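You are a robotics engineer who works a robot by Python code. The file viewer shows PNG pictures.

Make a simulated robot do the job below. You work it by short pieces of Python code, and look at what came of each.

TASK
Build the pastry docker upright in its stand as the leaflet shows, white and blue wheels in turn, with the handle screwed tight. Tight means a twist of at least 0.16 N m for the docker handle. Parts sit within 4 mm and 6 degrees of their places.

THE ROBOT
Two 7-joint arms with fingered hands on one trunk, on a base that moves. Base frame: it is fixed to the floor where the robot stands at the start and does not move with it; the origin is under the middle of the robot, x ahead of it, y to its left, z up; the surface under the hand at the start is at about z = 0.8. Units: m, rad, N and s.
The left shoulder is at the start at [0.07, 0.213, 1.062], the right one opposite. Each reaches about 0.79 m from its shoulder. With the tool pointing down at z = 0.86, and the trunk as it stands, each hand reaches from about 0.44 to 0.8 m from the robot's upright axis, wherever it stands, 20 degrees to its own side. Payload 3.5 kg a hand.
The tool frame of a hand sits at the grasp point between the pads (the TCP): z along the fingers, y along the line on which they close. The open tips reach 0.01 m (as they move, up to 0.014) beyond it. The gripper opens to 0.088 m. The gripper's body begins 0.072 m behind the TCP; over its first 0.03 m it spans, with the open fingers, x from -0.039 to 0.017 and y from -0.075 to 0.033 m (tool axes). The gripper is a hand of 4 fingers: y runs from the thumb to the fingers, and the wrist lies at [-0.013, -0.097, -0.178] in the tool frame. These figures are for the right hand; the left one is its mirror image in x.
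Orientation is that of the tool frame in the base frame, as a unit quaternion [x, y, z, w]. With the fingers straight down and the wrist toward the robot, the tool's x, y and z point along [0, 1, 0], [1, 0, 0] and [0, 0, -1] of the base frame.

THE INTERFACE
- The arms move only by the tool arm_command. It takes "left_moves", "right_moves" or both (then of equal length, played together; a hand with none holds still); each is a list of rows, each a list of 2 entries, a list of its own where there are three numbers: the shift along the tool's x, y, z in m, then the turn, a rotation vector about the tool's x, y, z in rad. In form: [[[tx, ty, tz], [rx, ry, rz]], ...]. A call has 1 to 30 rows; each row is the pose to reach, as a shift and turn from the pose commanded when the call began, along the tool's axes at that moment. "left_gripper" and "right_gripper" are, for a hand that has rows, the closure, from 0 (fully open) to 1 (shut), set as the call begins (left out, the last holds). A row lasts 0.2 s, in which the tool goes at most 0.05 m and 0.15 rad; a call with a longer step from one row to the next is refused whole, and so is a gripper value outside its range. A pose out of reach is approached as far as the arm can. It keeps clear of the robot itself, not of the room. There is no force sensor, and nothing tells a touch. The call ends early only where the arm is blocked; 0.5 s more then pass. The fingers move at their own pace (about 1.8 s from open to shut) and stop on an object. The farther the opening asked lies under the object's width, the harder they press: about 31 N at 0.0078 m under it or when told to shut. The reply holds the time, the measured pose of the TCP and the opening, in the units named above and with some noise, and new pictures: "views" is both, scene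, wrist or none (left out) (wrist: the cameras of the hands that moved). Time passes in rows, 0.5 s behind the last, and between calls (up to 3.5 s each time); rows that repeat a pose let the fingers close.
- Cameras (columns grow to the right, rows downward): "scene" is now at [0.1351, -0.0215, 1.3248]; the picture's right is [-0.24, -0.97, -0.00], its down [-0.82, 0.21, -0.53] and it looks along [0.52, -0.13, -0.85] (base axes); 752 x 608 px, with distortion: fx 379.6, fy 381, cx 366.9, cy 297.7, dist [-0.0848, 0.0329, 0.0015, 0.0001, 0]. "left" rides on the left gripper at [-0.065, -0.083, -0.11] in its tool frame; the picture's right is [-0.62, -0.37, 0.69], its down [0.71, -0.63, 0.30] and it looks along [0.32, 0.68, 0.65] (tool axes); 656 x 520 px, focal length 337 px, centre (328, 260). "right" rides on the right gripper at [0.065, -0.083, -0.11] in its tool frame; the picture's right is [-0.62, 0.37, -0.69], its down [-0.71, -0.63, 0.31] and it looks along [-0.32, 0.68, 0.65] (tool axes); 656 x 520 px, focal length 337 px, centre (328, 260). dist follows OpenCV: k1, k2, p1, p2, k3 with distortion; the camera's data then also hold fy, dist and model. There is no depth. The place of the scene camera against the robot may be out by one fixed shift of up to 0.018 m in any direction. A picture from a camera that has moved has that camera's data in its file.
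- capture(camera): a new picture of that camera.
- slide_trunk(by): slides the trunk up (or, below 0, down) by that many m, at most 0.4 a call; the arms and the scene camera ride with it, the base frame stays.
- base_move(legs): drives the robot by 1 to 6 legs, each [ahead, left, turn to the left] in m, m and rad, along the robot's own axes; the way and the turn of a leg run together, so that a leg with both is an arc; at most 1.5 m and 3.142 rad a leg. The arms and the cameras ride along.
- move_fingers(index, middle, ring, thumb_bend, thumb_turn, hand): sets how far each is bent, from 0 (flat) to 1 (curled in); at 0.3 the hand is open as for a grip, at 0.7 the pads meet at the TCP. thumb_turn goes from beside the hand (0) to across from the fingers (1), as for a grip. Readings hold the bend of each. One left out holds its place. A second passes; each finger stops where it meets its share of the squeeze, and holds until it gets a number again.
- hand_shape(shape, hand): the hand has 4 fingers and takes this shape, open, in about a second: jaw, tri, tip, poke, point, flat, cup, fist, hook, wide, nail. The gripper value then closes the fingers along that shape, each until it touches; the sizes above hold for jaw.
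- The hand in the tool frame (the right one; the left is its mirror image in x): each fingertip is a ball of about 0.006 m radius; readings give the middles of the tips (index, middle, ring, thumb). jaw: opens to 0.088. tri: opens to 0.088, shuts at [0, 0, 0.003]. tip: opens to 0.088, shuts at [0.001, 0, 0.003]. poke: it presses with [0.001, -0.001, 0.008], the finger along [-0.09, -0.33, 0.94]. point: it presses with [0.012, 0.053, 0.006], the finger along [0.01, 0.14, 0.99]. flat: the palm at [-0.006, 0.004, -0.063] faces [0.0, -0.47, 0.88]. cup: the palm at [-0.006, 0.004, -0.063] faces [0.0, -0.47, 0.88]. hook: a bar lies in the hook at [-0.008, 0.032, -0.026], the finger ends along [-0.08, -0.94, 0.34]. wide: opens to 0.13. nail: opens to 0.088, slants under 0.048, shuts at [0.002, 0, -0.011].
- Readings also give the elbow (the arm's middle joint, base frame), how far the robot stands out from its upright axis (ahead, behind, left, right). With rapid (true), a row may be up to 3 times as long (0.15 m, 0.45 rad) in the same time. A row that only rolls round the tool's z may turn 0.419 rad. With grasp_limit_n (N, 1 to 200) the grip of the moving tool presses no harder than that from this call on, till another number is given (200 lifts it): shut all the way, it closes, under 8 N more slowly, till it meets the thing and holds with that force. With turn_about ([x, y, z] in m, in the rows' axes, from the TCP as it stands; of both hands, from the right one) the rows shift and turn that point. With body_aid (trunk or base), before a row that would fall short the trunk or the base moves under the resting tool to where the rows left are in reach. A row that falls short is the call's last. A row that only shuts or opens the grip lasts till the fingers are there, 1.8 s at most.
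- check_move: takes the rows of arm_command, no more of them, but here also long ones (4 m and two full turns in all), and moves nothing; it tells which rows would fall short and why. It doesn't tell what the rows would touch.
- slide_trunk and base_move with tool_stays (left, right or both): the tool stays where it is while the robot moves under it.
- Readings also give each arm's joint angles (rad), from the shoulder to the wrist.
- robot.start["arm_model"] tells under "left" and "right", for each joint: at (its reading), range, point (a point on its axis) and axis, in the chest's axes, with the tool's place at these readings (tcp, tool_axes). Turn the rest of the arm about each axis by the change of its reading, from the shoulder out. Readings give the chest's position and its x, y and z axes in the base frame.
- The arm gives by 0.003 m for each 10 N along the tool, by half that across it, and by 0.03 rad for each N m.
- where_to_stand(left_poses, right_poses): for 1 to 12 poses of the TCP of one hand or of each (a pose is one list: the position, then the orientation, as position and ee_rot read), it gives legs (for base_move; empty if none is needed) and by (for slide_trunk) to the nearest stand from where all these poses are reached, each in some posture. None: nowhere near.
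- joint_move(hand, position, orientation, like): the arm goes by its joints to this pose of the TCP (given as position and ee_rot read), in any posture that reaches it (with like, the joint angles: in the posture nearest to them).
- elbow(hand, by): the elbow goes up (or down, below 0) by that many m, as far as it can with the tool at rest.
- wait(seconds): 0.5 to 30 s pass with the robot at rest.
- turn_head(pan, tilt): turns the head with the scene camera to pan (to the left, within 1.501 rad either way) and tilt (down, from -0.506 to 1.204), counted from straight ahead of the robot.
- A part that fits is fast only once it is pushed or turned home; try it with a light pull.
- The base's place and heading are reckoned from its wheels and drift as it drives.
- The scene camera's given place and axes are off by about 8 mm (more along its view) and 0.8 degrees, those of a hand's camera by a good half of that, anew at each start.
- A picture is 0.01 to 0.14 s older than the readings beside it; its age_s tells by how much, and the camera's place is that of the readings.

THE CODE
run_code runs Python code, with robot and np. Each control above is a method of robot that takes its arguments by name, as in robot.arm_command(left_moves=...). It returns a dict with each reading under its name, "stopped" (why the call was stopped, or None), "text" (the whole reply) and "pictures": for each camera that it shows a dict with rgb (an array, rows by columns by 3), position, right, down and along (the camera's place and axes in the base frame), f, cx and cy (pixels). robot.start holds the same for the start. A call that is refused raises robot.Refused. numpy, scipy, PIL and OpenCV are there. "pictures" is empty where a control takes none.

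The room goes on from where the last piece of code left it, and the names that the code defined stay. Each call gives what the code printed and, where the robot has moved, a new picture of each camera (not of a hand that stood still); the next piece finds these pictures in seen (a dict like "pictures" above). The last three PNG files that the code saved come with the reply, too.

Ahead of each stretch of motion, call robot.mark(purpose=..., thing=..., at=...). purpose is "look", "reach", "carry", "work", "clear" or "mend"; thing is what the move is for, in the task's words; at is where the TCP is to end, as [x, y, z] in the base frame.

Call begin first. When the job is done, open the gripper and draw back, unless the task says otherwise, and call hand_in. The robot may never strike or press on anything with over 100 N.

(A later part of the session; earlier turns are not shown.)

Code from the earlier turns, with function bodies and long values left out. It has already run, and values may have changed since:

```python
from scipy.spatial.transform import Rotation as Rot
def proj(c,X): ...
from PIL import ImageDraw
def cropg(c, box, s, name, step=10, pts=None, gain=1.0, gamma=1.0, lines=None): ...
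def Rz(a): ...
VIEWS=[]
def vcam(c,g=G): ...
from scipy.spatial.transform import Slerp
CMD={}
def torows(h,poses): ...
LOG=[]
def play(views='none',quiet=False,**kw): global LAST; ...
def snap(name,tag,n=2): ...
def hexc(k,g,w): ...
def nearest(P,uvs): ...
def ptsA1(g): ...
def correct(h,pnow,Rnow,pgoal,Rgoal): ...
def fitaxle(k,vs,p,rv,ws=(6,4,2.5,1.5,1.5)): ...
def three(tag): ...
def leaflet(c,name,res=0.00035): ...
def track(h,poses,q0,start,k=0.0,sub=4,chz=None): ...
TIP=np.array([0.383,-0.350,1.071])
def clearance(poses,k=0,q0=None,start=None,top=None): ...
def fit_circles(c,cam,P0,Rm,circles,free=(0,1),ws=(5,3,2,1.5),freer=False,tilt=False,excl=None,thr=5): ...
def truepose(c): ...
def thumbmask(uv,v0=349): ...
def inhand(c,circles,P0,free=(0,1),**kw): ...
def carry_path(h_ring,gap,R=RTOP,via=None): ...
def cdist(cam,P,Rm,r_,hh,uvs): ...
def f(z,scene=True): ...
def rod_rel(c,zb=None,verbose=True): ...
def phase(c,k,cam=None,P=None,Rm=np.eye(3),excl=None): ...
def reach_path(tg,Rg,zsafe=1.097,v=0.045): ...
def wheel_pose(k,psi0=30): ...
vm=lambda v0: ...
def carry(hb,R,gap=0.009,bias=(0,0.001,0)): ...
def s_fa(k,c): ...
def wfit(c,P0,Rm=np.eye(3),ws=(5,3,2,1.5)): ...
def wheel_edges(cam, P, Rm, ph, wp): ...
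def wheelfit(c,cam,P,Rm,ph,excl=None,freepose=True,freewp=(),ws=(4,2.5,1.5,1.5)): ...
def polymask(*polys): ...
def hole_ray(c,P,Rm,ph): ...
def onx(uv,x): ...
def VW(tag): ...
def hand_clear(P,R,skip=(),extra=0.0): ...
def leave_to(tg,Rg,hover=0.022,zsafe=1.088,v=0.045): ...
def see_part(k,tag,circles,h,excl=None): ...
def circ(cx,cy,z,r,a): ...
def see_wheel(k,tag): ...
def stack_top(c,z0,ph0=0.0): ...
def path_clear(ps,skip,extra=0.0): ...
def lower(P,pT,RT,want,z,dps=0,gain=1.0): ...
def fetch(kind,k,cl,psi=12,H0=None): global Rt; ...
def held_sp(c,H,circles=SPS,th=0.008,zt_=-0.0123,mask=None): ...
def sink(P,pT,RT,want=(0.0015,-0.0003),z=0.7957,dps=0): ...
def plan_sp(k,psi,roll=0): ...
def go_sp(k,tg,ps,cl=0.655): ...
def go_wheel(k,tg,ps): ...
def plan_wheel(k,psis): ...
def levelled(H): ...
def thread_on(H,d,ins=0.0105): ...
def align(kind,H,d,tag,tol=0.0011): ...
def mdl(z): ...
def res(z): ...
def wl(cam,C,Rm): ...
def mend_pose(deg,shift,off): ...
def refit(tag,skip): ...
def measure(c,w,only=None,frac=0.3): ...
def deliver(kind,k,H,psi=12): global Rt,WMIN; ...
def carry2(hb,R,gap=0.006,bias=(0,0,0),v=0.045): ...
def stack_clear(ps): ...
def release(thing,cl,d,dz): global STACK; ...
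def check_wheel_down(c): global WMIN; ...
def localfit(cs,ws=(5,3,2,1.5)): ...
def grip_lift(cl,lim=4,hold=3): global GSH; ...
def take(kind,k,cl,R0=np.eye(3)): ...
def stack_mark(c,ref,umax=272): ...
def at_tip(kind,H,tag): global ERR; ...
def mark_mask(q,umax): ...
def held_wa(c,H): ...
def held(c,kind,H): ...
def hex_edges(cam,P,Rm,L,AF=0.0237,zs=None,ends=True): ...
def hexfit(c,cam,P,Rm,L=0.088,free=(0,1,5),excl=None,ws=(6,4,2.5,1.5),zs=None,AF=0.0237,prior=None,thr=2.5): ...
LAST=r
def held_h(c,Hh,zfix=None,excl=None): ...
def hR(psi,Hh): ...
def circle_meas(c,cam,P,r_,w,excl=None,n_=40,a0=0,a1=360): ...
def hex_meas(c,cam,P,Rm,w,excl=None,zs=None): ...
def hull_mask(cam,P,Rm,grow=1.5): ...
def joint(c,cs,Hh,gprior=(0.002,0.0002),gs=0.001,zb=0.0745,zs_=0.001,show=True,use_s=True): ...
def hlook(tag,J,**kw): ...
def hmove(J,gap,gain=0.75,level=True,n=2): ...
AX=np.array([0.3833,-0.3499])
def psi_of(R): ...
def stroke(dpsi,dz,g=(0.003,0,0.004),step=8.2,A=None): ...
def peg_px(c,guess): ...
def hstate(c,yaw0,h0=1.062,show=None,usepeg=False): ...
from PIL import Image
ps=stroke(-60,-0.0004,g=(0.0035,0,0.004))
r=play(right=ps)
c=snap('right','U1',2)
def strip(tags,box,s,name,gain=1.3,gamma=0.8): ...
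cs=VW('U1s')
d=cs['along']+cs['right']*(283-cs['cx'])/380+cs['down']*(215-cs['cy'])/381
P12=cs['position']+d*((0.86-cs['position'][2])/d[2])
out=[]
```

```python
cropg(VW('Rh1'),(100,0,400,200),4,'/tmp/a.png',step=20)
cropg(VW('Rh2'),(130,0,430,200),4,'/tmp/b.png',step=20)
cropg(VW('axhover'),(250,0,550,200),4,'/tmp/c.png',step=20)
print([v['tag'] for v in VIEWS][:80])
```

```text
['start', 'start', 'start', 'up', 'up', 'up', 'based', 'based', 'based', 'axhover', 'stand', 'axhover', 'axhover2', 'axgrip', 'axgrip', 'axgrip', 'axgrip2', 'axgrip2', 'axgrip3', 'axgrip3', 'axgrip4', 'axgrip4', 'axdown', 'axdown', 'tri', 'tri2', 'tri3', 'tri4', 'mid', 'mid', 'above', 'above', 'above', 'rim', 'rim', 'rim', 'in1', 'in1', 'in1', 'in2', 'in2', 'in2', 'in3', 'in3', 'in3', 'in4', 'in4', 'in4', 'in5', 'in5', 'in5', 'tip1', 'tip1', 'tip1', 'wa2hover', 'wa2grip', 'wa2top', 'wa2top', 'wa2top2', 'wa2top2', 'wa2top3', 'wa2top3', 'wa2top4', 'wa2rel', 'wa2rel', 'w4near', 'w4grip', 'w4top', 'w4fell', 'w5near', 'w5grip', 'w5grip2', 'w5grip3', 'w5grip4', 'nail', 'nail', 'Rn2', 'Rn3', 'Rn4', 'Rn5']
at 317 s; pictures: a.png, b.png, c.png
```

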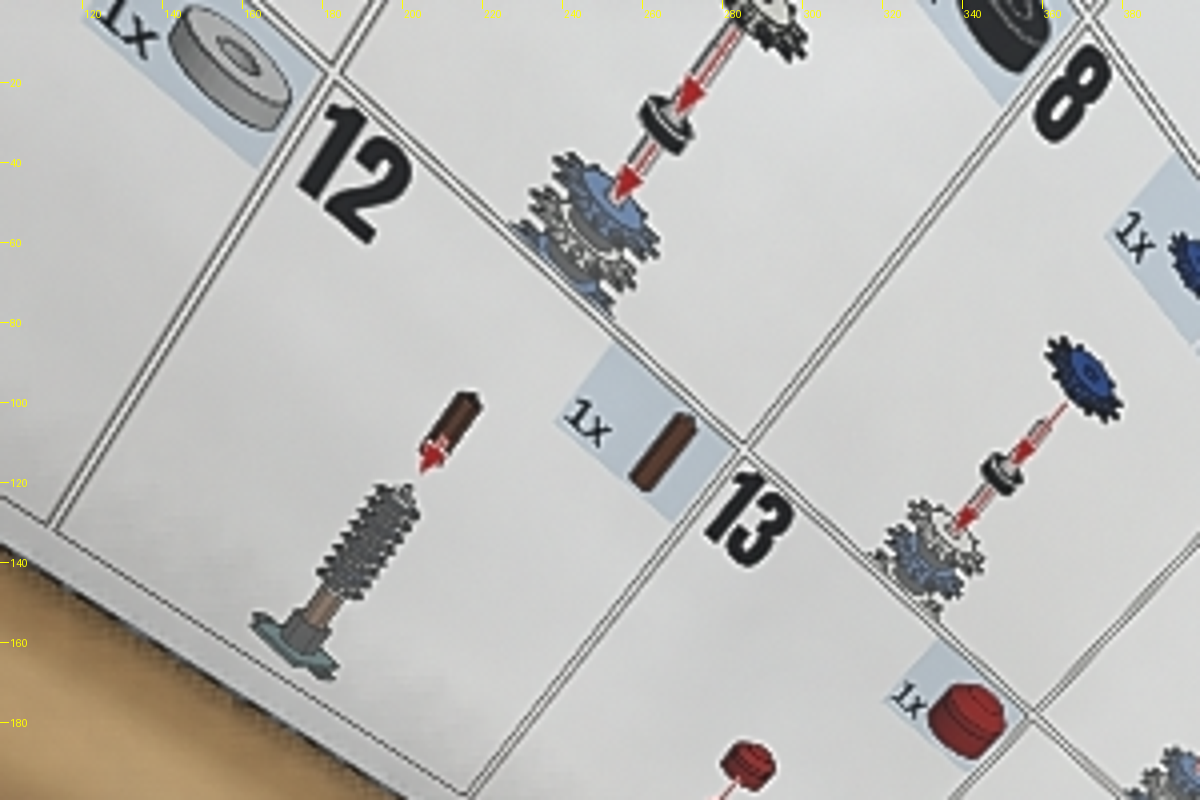

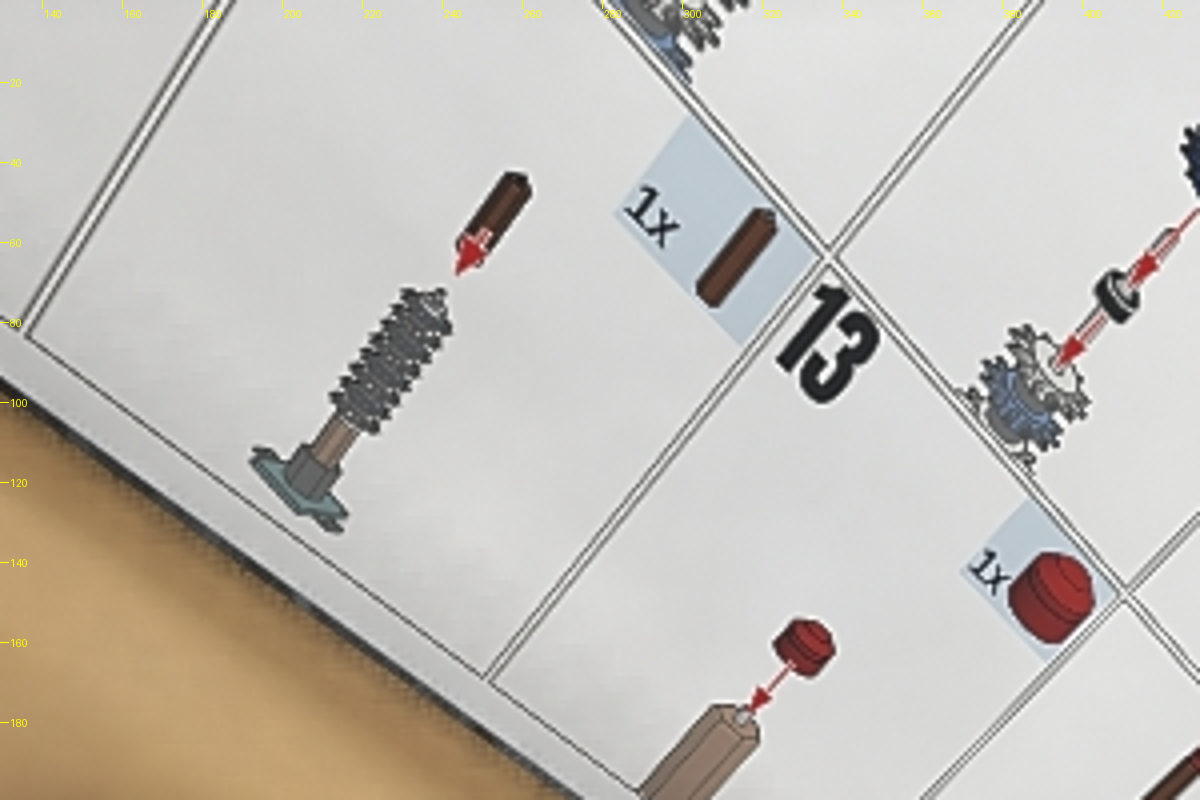

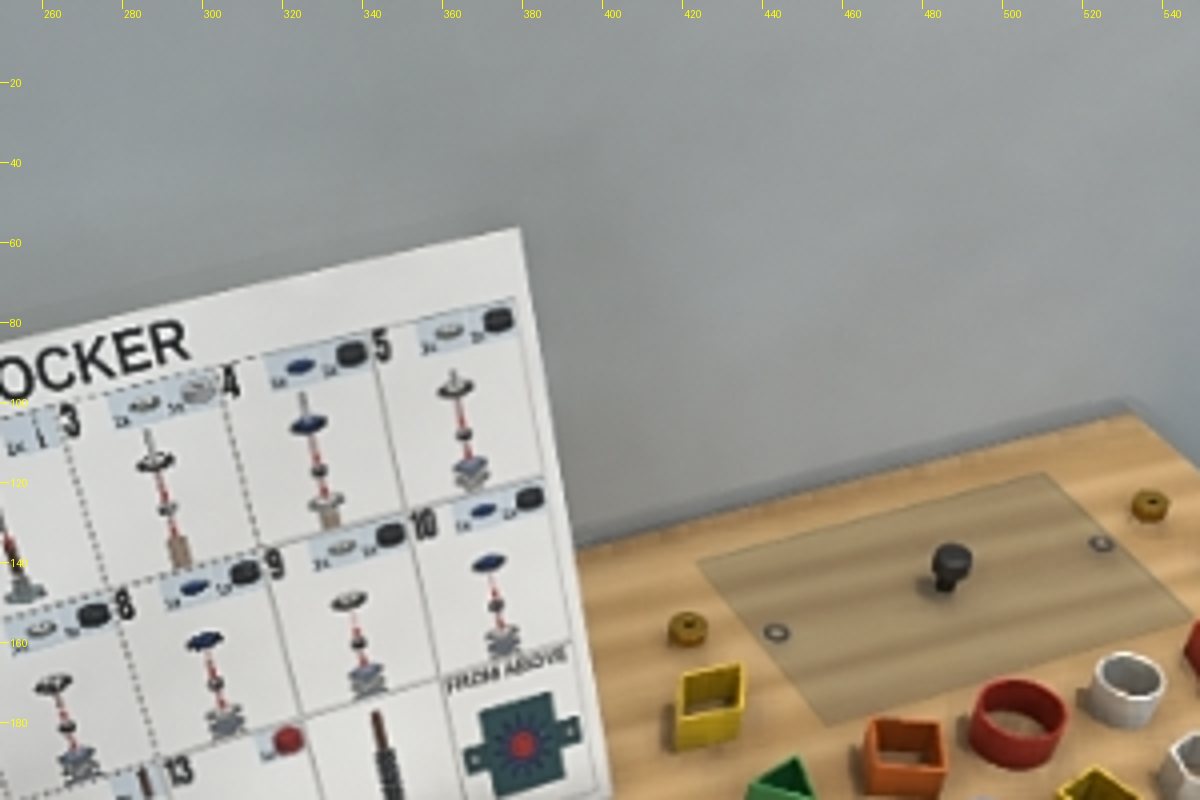

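```python
out=[]
for i,v in enumerate(VIEWS):
    try:
        x=TIP-np.array(v['position']); z=x@v['along']
        if z<=0: continue
        u=v['cx']+v['f']*(x@v['right'])/z; w=v['cy']+v['f']*(x@v['down'])/z
        h_,w_=np.asarray(v['rgb']).shape[:2]
        if 20<u<w_-20 and 20<w<h_-20 and i>50: out.append((round(float(z/v['f']*1000),2),i,v['tag'],v['name'],round(u),round(w)))
    except Exception as e: pass
out.sort(); print(out[:60])
ims=[cropg(VW('Gh'),(205,45,265,105),8,None),cropg(VW('Rh2'),(220,30,280,90),8,None),cropg(VW('Rh1'),(180,80,240,140),8,None)]
W_=Image.new('RGB',(sum(i.width for i in ims),ims[0].height)); x=0
for i in ims: W_.paste(i,(x,0)); x+=i.width
W_.save('/tmp/a.png')
cropg(VW('Th1'),(130,270,380,430),5,'/tmp/b.png',gain=1.2)
```

```text
[(0.39, 63, 'wa2rel', 'right', 365, 324), (0.4, 87, 'Rt4', 'right', 347, 310), (0.4, 95, 'Ts5c', 'right', 346, 321), (0.4, 103, 'Tb3d', 'right', 345, 317), (0.4, 124, 'Ts3on', 'right', 340, 315), (0.4, 125, 'rel', 'right', 340, 316), (0.41, 102, 'Tb3c', 'right', 340, 320), (0.41, 111, 'Ts6on', 'right', 327, 316), (0.41, 112, 'rel', 'right', 327, 317), (0.41, 118, 'Tw3on', 'right', 336, 320), (0.41, 119, 'rel', 'right', 335, 320), (0.41, 146, 'rel', 'right', 333, 318), (0.41, 160, 'rel', 'right', 338, 319), (0.41, 175, 'rel', 'right', 331, 313), (0.42, 86, 'Rt3', 'right', 333, 315), (0.42, 131, 'Tb4on', 'right', 338, 322), (0.42, 132, 'M1', 'right', 338, 322), (0.42, 135, 'M2', 'right', 336, 315), (0.42, 138, 'M3', 'right', 335, 315), (0.42, 145, 'Ts4on', 'right', 326, 321), (0.42, 152, 'Tw1on', 'right', 325, 321), (0.42, 153, 'rel', 'right', 329, 317), (0.42, 159, 'Ts1on', 'right', 326, 320), (0.42, 166, 'Tb2on', 'right', 325, 317), (0.42, 167, 'rel', 'right', 326, 323), (0.42, 174, 'Ts7on', 'right', 323, 316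), (0.42, 182, 'rel', 'right', 329, 319), (0.42, 188, 'Ts2on', 'right', 329, 317), (0.42, 189, 'rel', 'right', 331, 314), (0.42, 190, 'ref7', 'right', 330, 314), (0.42, 198, 'rel', 'right', 330, 316), (0.42, 199, 'ref8', 'right', 330, 316), (0.42, 208, 'rel', 'right', 331, 318), (0.42, 209, 'ref9', 'right', 331, 318), (0.43, 94, 'Ts5b0', 'right', 315, 327), (0.43, 110, 'Ts6_0', 'right', 311, 319), (0.43, 151, 'Tw1_0', 'right', 312, 323), (0.43, 181, 'Tw2on', 'right', 322, 322), (0.43, 197, 'Tb1on', 'right', 326, 320), (0.43, 207, 'Twaon', 'right', 325, 315), (0.44, 92, 'Ts5a', 'right', 304, 322), (0.44, 93, 'Ts5a', 'right', 304, 322), (0.44, 101, 'Tb3b0', 'right', 309, 321), (0.44, 123, 'Ts3', 'right', 309, 324), (0.44, 129, 'Tb4', 'right', 308, 325), (0.44, 130, 'Tb4_0', 'right', 310, 322), (0.44, 144, 'Ts4_0', 'right', 310, 325), (0.44, 158, 'Ts1_0', 'right', 318, 326), (0.44, 165, 'Tb2_0', 'right', 312, 318), (0.44, 173, 'Ts7_0', 'right', 311, 323), (0.44, 180, 'Tw2_0', 'right', 310, 322), (0.44, 187, 'Ts2_0', 'right', 308, 325), (0.44, 195, 'Tb1_0', 'right', 310, 323), (0.44, 204, 'Twa1_0', 'right', 309, 321), (0.44, 205, 'Twa1_1', 'right', 309, 326), (0.45, 85, 'Rt2', 'right', 310, 316), (0.45, 109, 'Ts6', 'right', 311, 324), (0.45, 117, 'Tw3', 'right', 307, 322), (0.45, 143, 'Ts4', 'right', 306, 330), (0.45, 172, 'Ts7', 'right', 298, 324)]
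at 317 s; pictures: a.png, b.png
```

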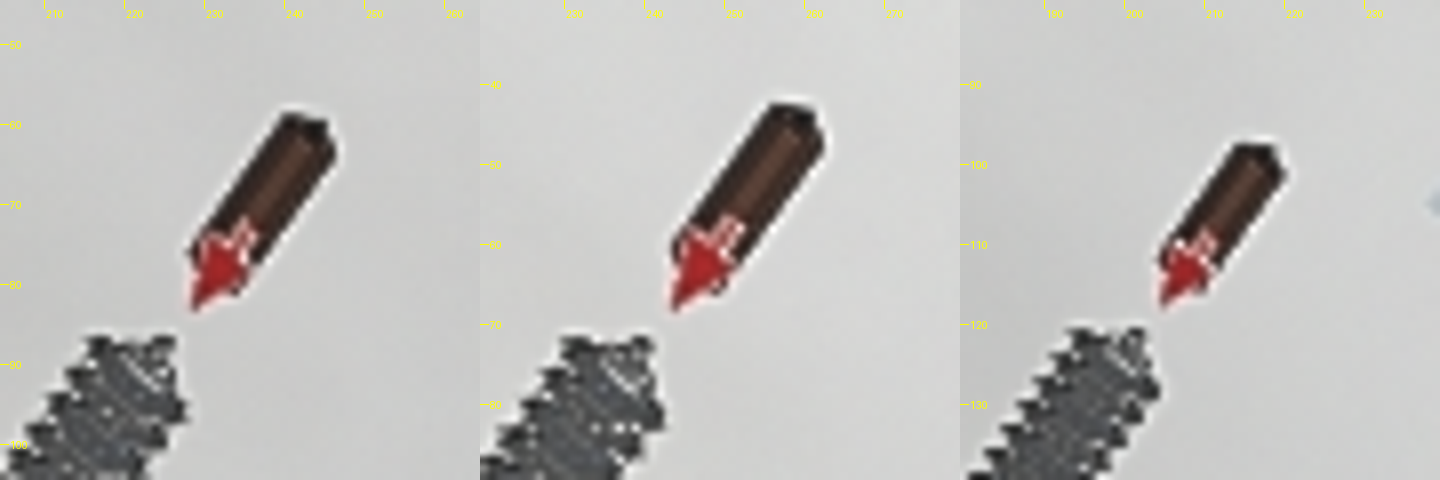

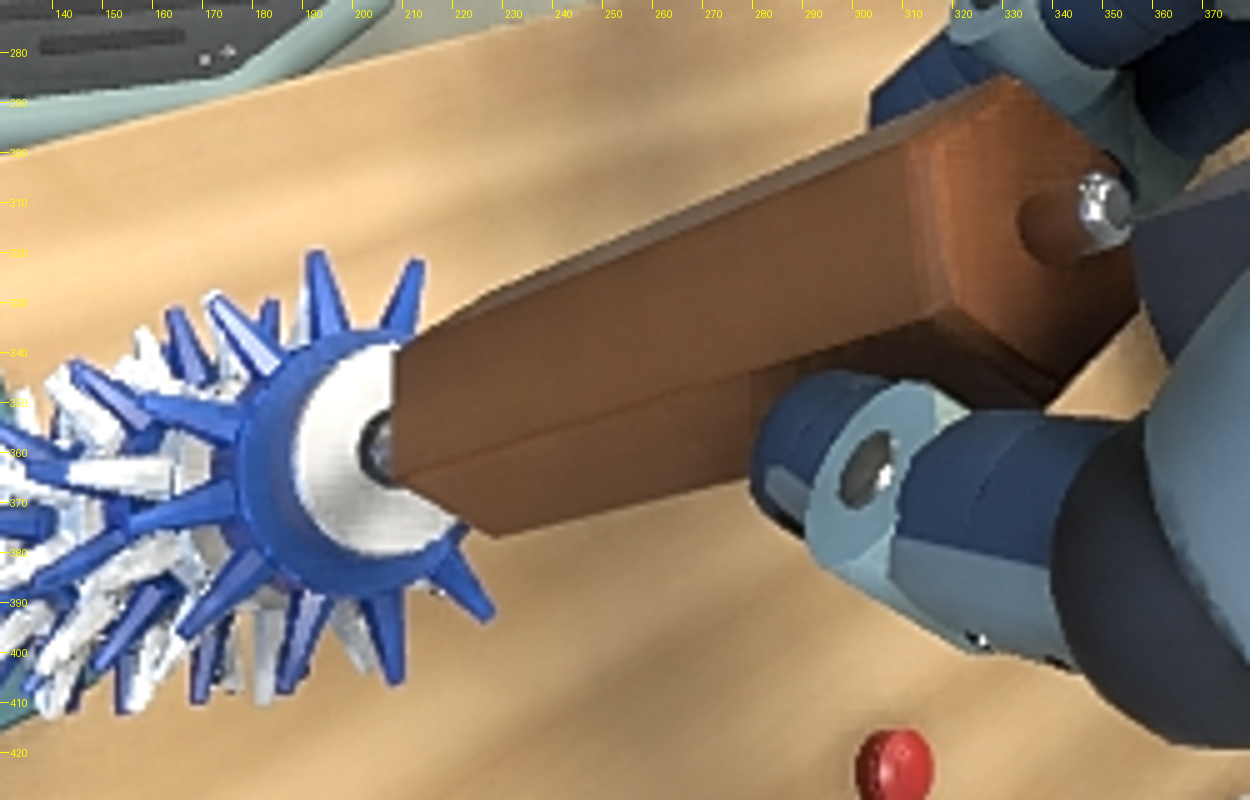

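```python
def row(ims,name):
    W_=Image.new('RGB',(sum(i.width for i in ims),max(i.height for i in ims))); x=0
    for i in ims: W_.paste(i,(x,0)); x+=i.width
    W_.save(name)
row([cropg(VIEWS[i],(300,290,380,360),6,None,gain=1.3) for i in (63,87,95)],'/tmp/a.png')
row([cropg(VIEWS[i],(290,285,360,355),7,None,gain=1.3) for i in (190,199,209)],'/tmp/b.png')
row([cropg(VW(t),(180,150,480,420),2.4,None,gain=1.1,step=50) for t in ('axhover2','tri')],'/tmp/c.png')
```

```text
at 317 s; pictures: a.png, b.png, c.png
```

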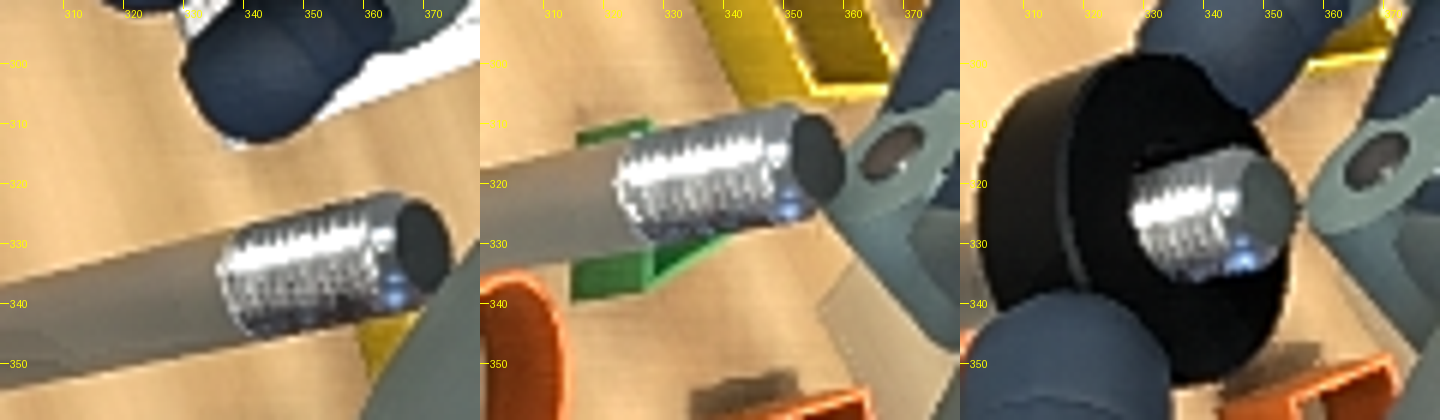

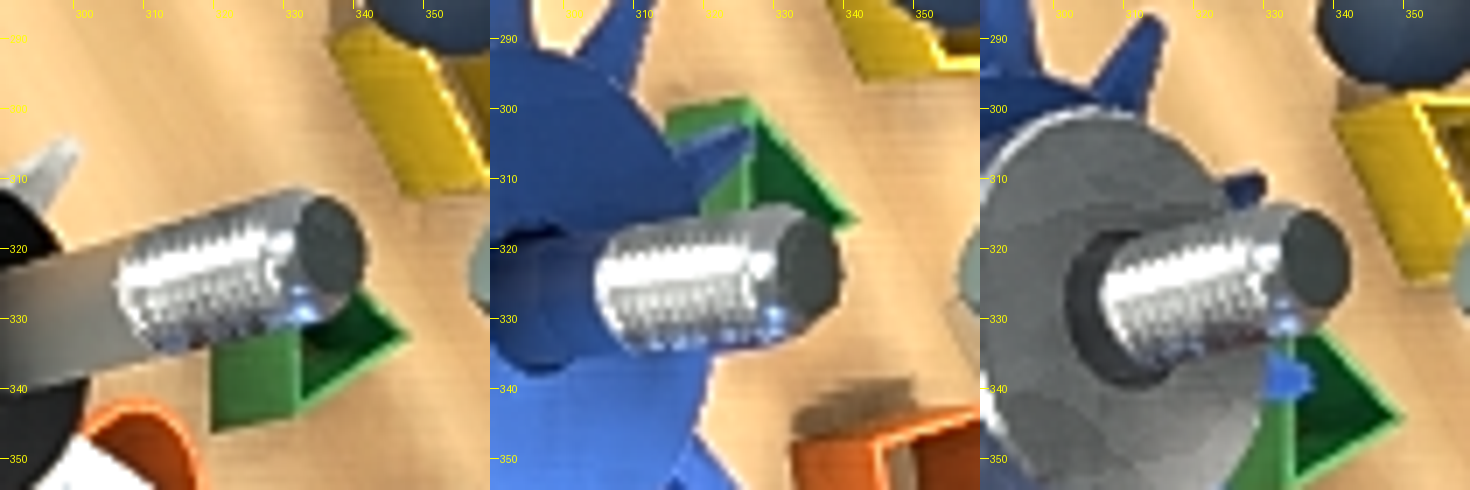

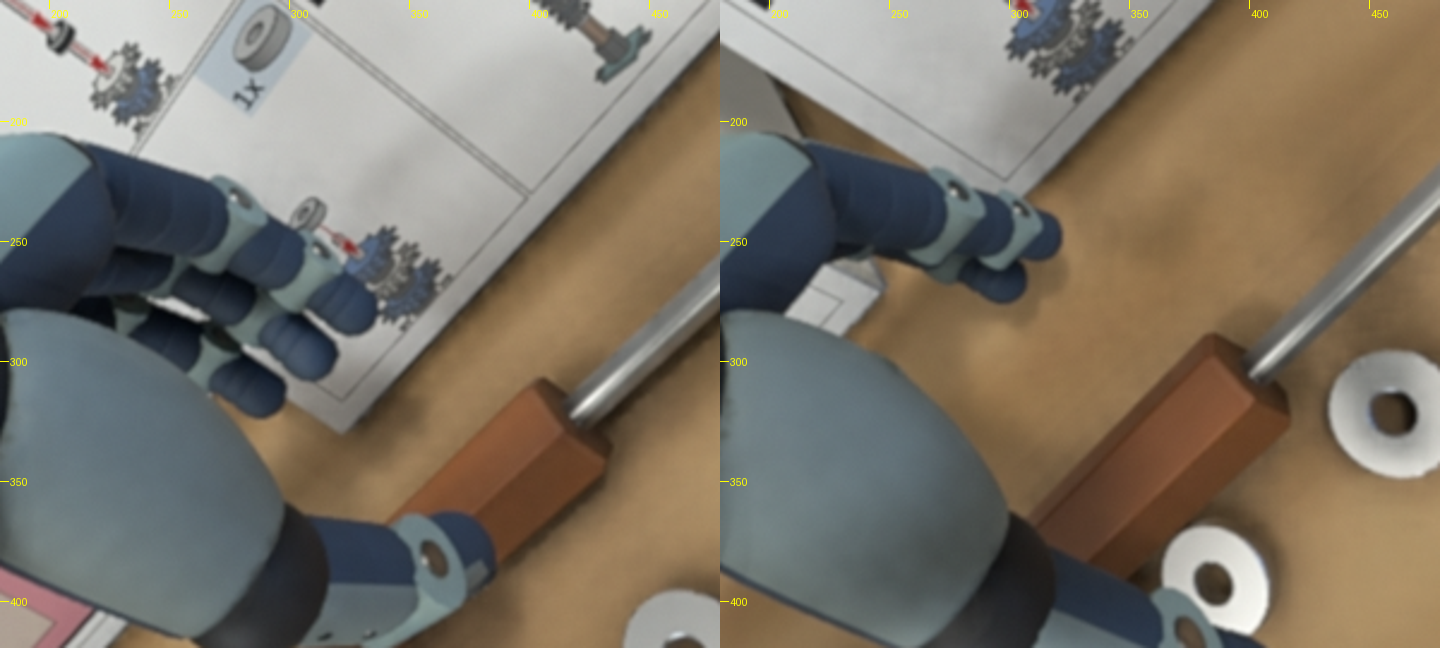

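```python
def Rpsi(psi):
    a=np.radians(psi); y=np.array([np.cos(a),np.sin(a),0]); z=np.array([0,0,-1.]); return np.stack([np.cross(y,z),y,z],1)
PSI=-120.
def spin(psi1,P1,vmax=17.,hold=True,lead=0.5):
    """roll about the upright tool axis; shifts and tilt are taken up in the slow first and last rows"""
    p0,R0_=CMD['right']; d=psi1-PSI; s=np.sign(d); P1=np.array(P1,float)
    head=[3.5,7.5]; tail=[7.5,3.0]; mid=abs(d)-sum(head)-sum(tail)
    n=max(1,int(np.ceil(mid/vmax+0.5))); w_=np.ones(n)
    if n>=4: w_[0]=w_[-1]=0.75
    st=np.r_[head,w_/w_.sum()*mid,tail]; a=PSI+s*np.cumsum(st)
    Pm=P1.copy(); Pm[2]=p0[2]+lead*(P1[2]-p0[2]); out=[(p0,R0_)] if hold else []
    for i,x in enumerate(a):
        if i==0: out.append(((p0+Pm)/2,Slerp([0,1],Rot.from_matrix([Rz(x-PSI)@R0_,Rpsi(x)]))(0.5).as_matrix()))
        elif i<len(a)-2: out.append((Pm,Rpsi(x)))
        elif i==len(a)-2: out.append((Pm+0.7*(P1-Pm),Rpsi(x)))
        else: out.append((P1,Rpsi(x)))
    return out
print(np.round(Rpsi(-120)-CMD['right'][1],3))
ps=spin(80,[*AX,1.134],lead=1.0); print(len(ps))
r=robot.check_move(right_moves=torows('right',ps)); print(r['text'].split('\n')[0])
if 'every row' in r['text']:
    robot.mark(purpose='reach',thing='docker handle',at=[float(x) for x in ps[-1][0]])
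    r=play(right=ps,right_gripper=0.55); PSI=80.
    c=snap('right','U2',2); cs=snap('scene','U2s',3); cl=snap('left','U2l',4)
    H=hstate(c,50,1.061,show='/tmp/a.png',usepeg=True)
    strip(['Th5s','U1s','U2s'],(462,170,512,230),9,'/tmp/b.png')
    strip(['U1l','U2l'],(510,295,570,355),9,'/tmp/c.png')
```

```text
[[ 0.     0.    -0.01 ]
 [-0.001 -0.     0.034]
 [-0.026 -0.024 -0.001]]
16
right hand would fall short: row 14, 15, 16 (row 14: the arm would meet the robot's body; short by 0.001 m and 2.705 rad; another posture of the arm reaches the last pose; with body_aid the robot looks for a place from which the rows are in reach)
at 317 s; pictures: scene
```

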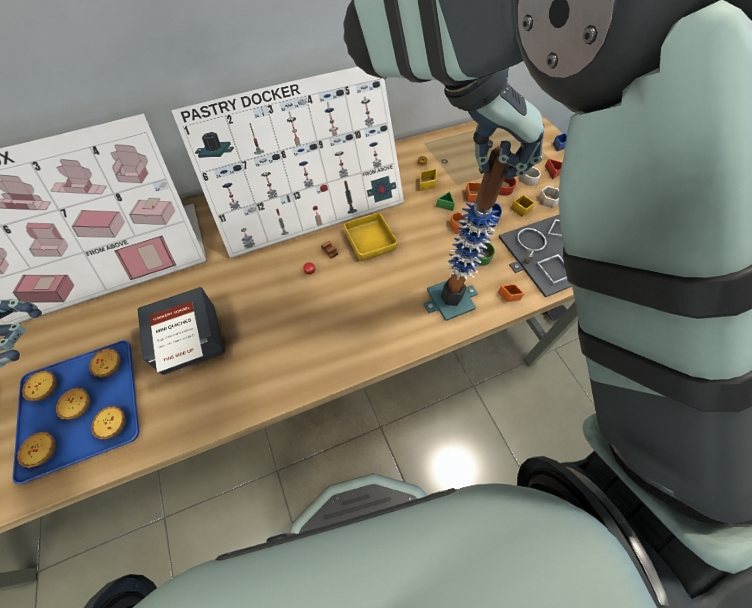

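```python
def torows(h,poses):
    p0,R0=CMD[h]; out=[]; prev=np.zeros(3)
    for p,R in poses:
        v=Rot.from_matrix(R0.T@R).as_rotvec(); n=np.linalg.norm(v)
        if n>1e-6:
            v2=v/n*(n-2*np.pi)
            if np.linalg.norm(v2-prev)<np.linalg.norm(v-prev): v=v2
        prev=v; out.append([[float(a) for a in R0.T@(p-p0)],[float(a) for a in v]])
    return out
for tg in (80,140,170,200):
    ps=spin(tg,[*AX,1.134],lead=1.0)
    r=robot.check_move(right_moves=torows('right',ps)); print(tg,len(ps),r['text'].split('\n')[0]); print(clearance(ps,0.3,top=np.array([*AX,1.06]))[0])
print(np.round(np.array(torows('right',spin(140,[*AX,1.134],lead=1.0)))[:,1],3))
```

```text
80 16 every row is in reach
min arm-axle 0.266, end q [ 2.63  0.77  0.48  1.52  0.66 -1.2  -2.07] elbow [ 0.1  -0.44  1.36] margin 0.03 err 0.0001
140 20 every row is in reach
min arm-axle 0.266, end q [ 2.46  0.3   0.09  1.22  0.07 -1.82 -2.69] elbow [ 0.18 -0.34  1.38] margin 0.03 err 0.0002
170 22 every row is in reach
min arm-axle 0.266, end q [ 2.43  0.15 -0.07  1.19 -0.39 -1.9  -2.82] elbow [ 0.2  -0.31  1.38] margin 0.03 err 0.0002
200 24 every row is in reach
min arm-axle 0.266, end q [ 2.42 -0.   -0.26  1.2  -0.98 -1.86 -2.85] elbow [ 0.21 -0.27  1.38] margin 0.03 err 0.0002
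[[ 0.     0.     0.   ]
 [ 0.013 -0.012 -0.061]
 [ 0.026 -0.024 -0.192]
 [ 0.029 -0.021 -0.407]
 [ 0.032 -0.017 -0.694]
 [ 0.035 -0.012 -0.981]
 [ 0.037 -0.007 -1.268]
 [ 0.039 -0.002 -1.555]
 [ 0.041  0.004 -1.842]
 [ 0.042  0.01  -2.129]
 [ 0.042  0.017 -2.416]
 [ 0.042  0.025 -2.703]
 [ 0.042  0.033 -2.99 ]
 [ 0.04   0.042 -3.277]
 [ 0.037  0.053 -3.564]
 [ 0.033  0.065 -3.851]
 [ 0.027  0.079 -4.138]
 [ 0.02   0.092 -4.353]
 [ 0.015  0.1   -4.484]
 [ 0.013  0.104 -4.536]]
at 317 s; pictures: scene
```

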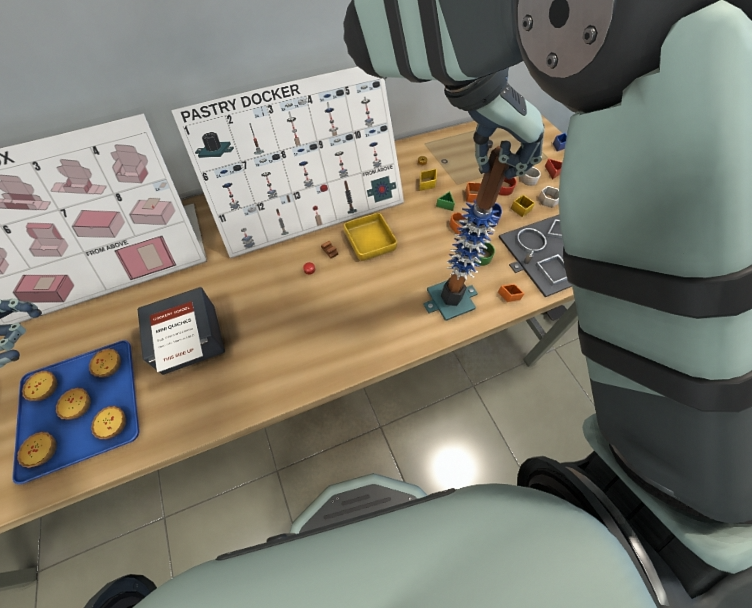

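```python
ps=spin(140,[*AX,1.134],lead=1.0)
robot.mark(purpose='reach',thing='docker handle',at=[float(x) for x in ps[-1][0]])
try:
    r=play(right=ps,right_gripper=0.55); PSI=140.
    c=snap('right','U2',2); cs=snap('scene','U2s',3); cl=snap('left','U2l',4)
    H=hstate(c,50,1.061,show='/tmp/a.png',usepeg=True)
    strip(['Th5s','U1s','U2s'],(462,170,512,230),9,'/tmp/b.png')
    strip(['U1l','U2l'],(510,295,570,355),9,'/tmp/c.png')
except robot.Refused as e: print('REFUSED',e)
```

```text
right t 322.1 at [ 0.3832 -0.3489  1.1345] err mm [-0.1  1.   0.5] rot mrad [-4.  5. -1.] w 0.0389 q [2.475, 0.307, 0.082, 1.232, 0.037, -1.817, -2.662] elb [0.181, -0.3428, 1.379] chest z 1.1759
 psi 140.1 handle z 1.0646 yaw 49.0 lean [ 0.1 -1.5] stack shift [ 1.1 -0.5] wheel ph 11.9 | tool bottom z 70.2 grip [ 1.8 -1.1] corner 1.1 e 0.23 0.28 pT [ 0.3841 -0.3502  1.1348]
at 322 s; pictures: scene, right, a.png, b.png, c.png
```

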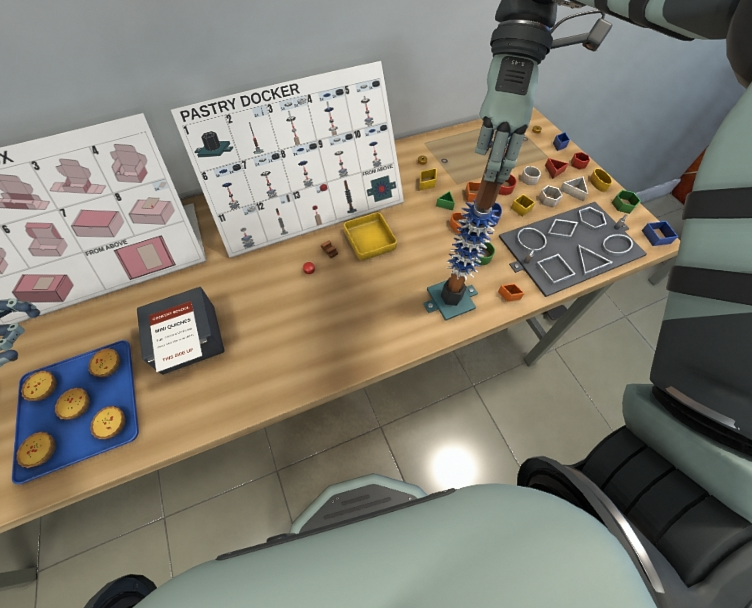

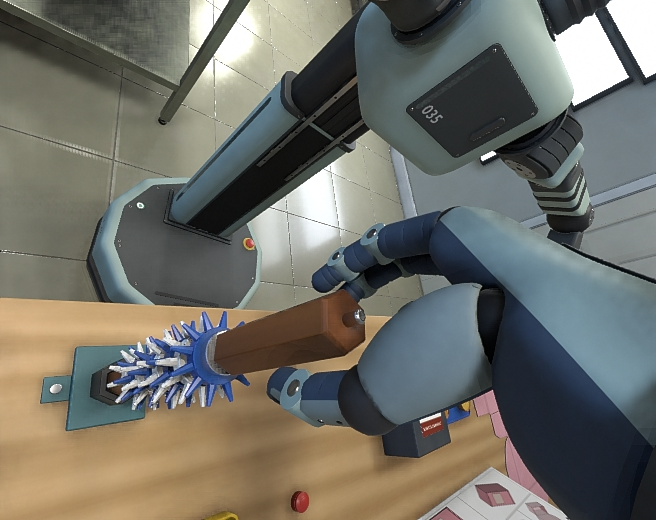

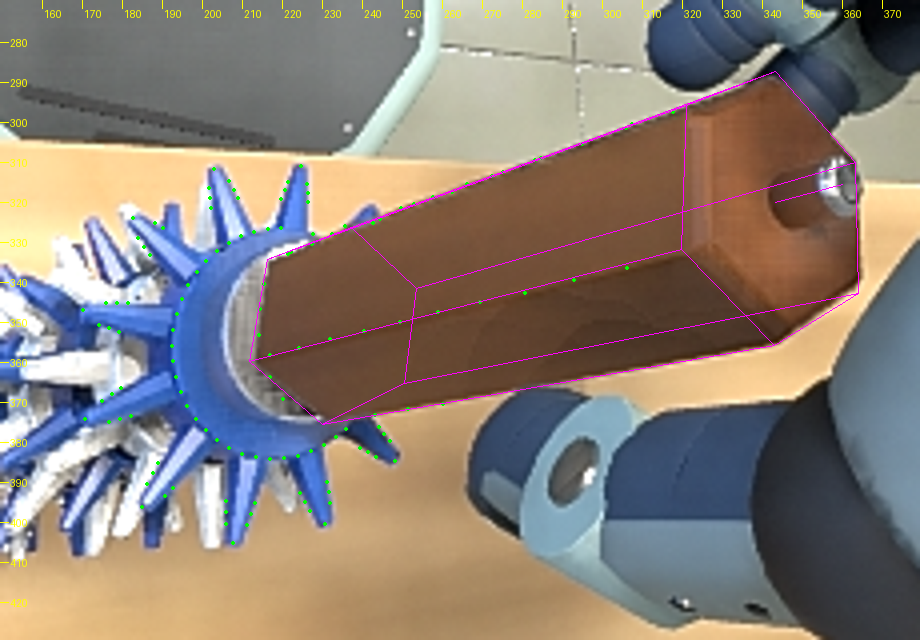

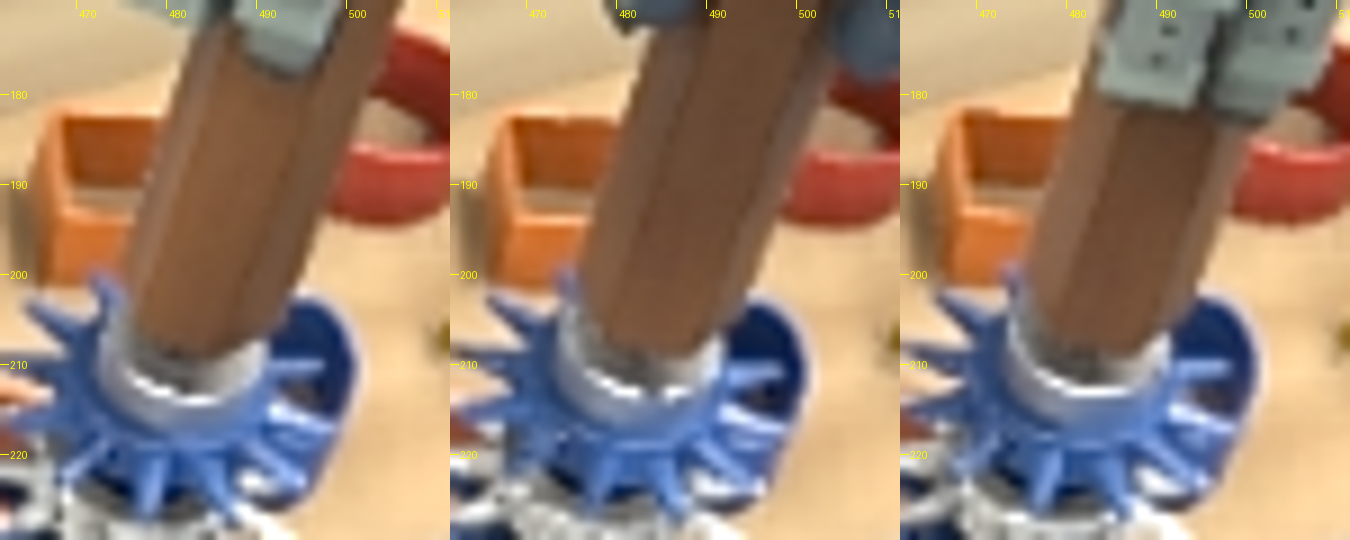

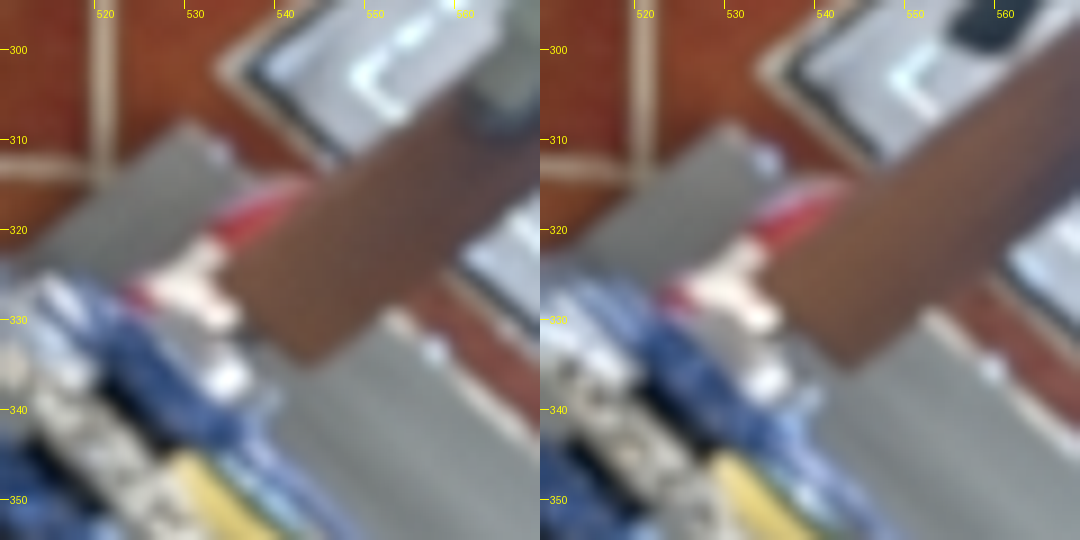

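```python
def after(tag,yaw,prev=None):
    global H
    c=snap('right',tag,2); cs=snap('scene',tag+'s',3); cl=snap('left',tag+'l',4)
    H=hstate(c,yaw,1.061,show='/tmp/a.png',usepeg=True)
    print(LAST['right_bend'],LAST['right_fingertips'])
    strip(['U2s']+([prev+'s'] if prev else [])+[tag+'s'],(462,170,512,230),9,'/tmp/b.png')
    strip(['U2l']+([prev+'l'] if prev else [])+[tag+'l'],(512,305,562,355),9,'/tmp/c.png')
ps=spin(-100,[*AX,1.132],vmax=14.,lead=0.7)
r=robot.check_move(right_moves=torows('right',ps)); print(len(ps),r['text'].split('\n')[0])
if 'every row' in r['text']:
    robot.mark(purpose='work',thing='docker handle',at=[float(x) for x in ps[-1][0]])
    r=play(right=ps,right_gripper=0.80,grasp_limit_n=12); PSI=-100.
    after('U3',50)
```

```text
22 every row is in reach
right t 327.8 at [ 0.3828 -0.3486  1.1328] err mm [-0.5  1.3  0.8] rot mrad [-1.  6.  2.] w 0.02 q [2.669, -0.017, 0.339, 1.686, 1.262, -0.789, 0.888] elb [0.1571, -0.2376, 1.4276] chest z 1.1763
 psi -100.0 handle z 1.0632 yaw 47.8 lean [ 0.1 -0.5] stack shift [0.1 1.3] wheel ph 7.7 | tool bottom z 70.0 grip [-0.1 -0.4] corner 2.2 e 0.76 0.17 pT [ 0.384  -0.3494  1.1332]
[0.61, 0.64, 1.0, 0.6, 1.0] [[0.007, 0.0151, 0.0024], [-0.0086, 0.0145, 0.0018], [-0.021, -0.0036, -0.0519], [0.0001, -0.0163, 0.0016]]
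at 328 s; pictures: scene, right, a.png, b.png, c.png
```

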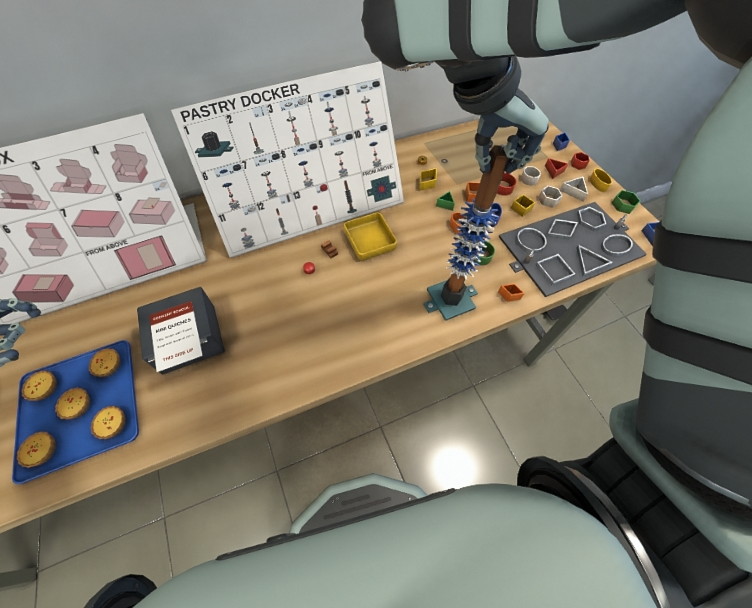

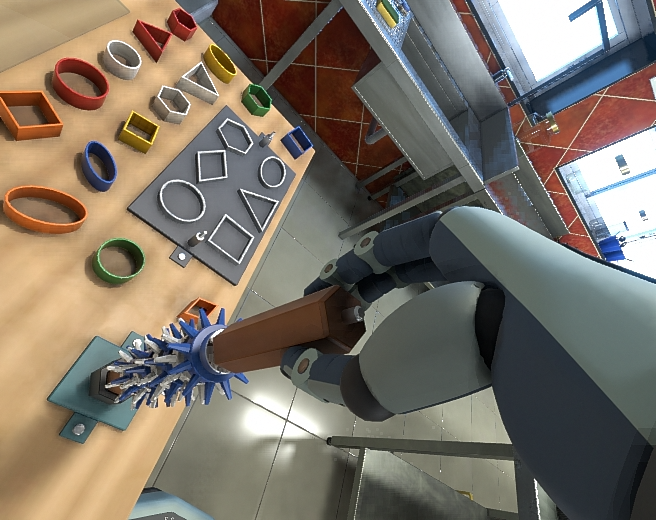

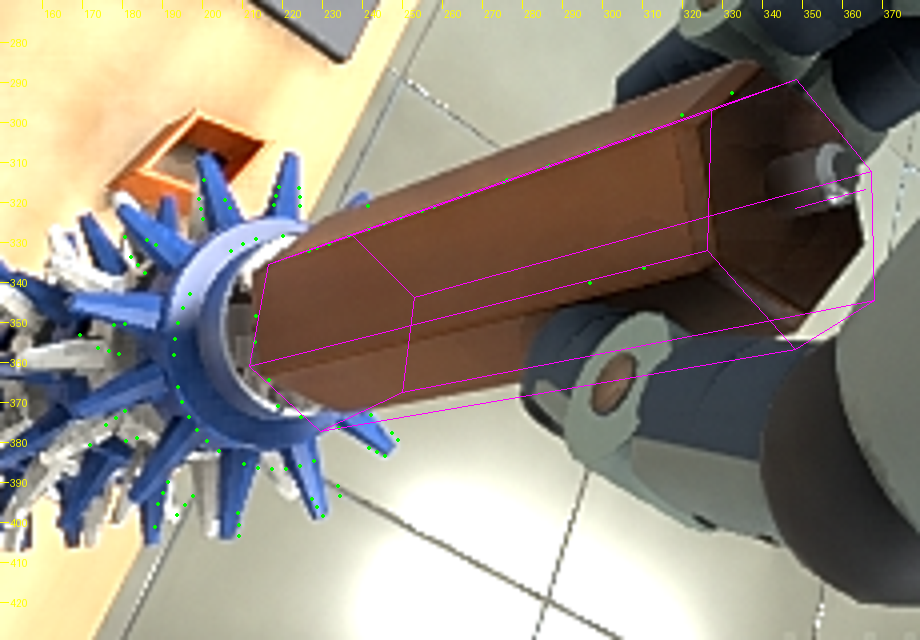

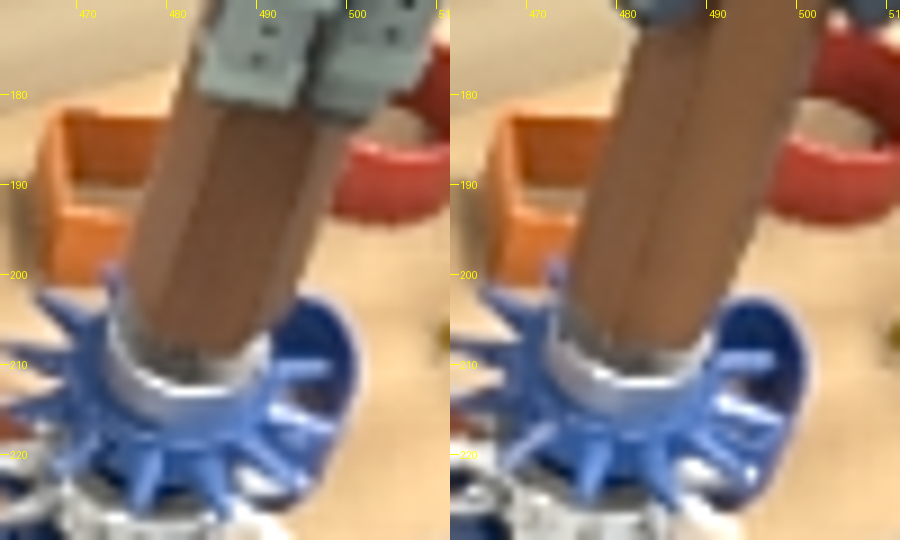

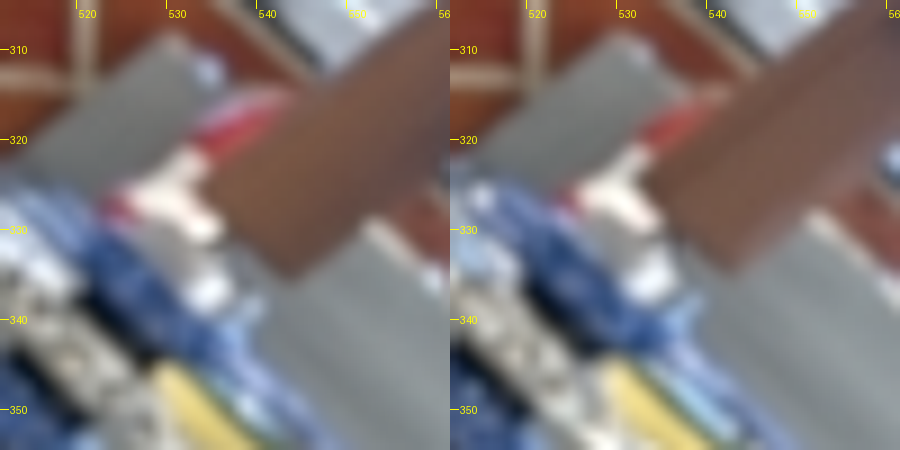

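```python
from scipy.ndimage import map_coordinates, gaussian_filter
import cv2
def side(tag,ref='U0l',show=False):
    c=VW(tag); c0=VW(ref); g=np.asarray(c['rgb'],np.float32); g0=np.asarray(c0['rgb'],np.float32)
    m=np.zeros(g.shape[:2],np.uint8); m[340:420,550:640]=1; m[265:305,490:530]=1
    Wm=np.eye(2,3,dtype=np.float32)
    _,Wm=cv2.findTransformECC(g0.mean(2),g.mean(2),Wm,cv2.MOTION_TRANSLATION,(3,100,1e-6),m,3)
    q=vcam(c0); zs=np.arange(1.030,1.0851,0.00025); us=np.arange(-0.024,0.0241,0.00025)
    Z,U=np.meshgrid(zs,us,indexing='ij'); X=np.stack([TIP[0]+U,TIP[1]+0*U,Z],-1)
    uv=proj(q,X.reshape(-1,3)).reshape(*Z.shape,2)+Wm[:,2]
    im=np.stack([map_coordinates(g[...,k],[uv[...,1],uv[...,0]],order=3) for k in range(3)],-1)
    return im[::-1],zs[::-1],us,Wm[:,2]
def sides(tags,name,s=1.7):
    ims=[]
    for t in tags:
        im,zs,us,sh=side(t); I=Image.fromarray(np.clip(im*1.35,0,255).astype(np.uint8)); I=I.resize((int(I.width*s),int(I.height*s)),Image.BICUBIC); d=ImageDraw.Draw(I)
        for z in np.arange(1.035,1.085,0.005):
            y=(1.085-z)/0.00025*s; d.line([(0,y),(12,y)],fill=(255,255,0)); d.text((14,y-5),'%.3f'%z,fill=(255,255,0))
        d.text((100,3),t,fill=(0,255,0)); ims.append(I)
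        # brown -> not brown along the axle, per column
        br=(im[...,0]-im[...,2])/(im.sum(2)/3+20); cols=br[(zs>1.070)&(zs<1.078)].mean(0); k=np.where((cols>0.5*np.percentile(cols,70))&(np.abs(us)<0.02))[0]
        lum=im.mean(2); kr=np.where((cols>0.5*np.percentile(cols,70))&(us>-0.02)&(us<0.02))[0]
        e=[]
        for j in range(0,len(us),1):
            p=br[:,j]; hi=p[(zs>1.069)&(zs<1.073)].mean(); lo=p[(zs>1.052)&(zs<1.056)].mean(); w_=(zs<=1.069)&(zs>=1.054)
            e.append(1.069-0.00025*np.clip((p[w_]-lo)/(hi-lo+1e-6),0,1).sum())
        e=np.array(e); print(t,np.round(sh,2),'edge z by column',np.round(1000*(e[56:140:12]-1.054),1))
    row(ims,name)
sides(['Th6l','U1l','U2l','U3l'],'/tmp/a.png')
```

```text
Th6l [0.02 0.01] edge z by column [6.7 8.5 9.2 8.7 8.6 9.1 9.2]
U1l [0.16 0.13] edge z by column [8.4 9.4 9.5 9.1 8.6 9.1 8.8]
U2l [0.29 0.34] edge z by column [ 8.1  9.5 10.3 10.2  9.3  9.8  9.5]
U3l [0.17 0.04] edge z by column [5.6 6.9 8.9 9.4 8.8 8.3 8.5]
at 328 s; pictures: a.png
```

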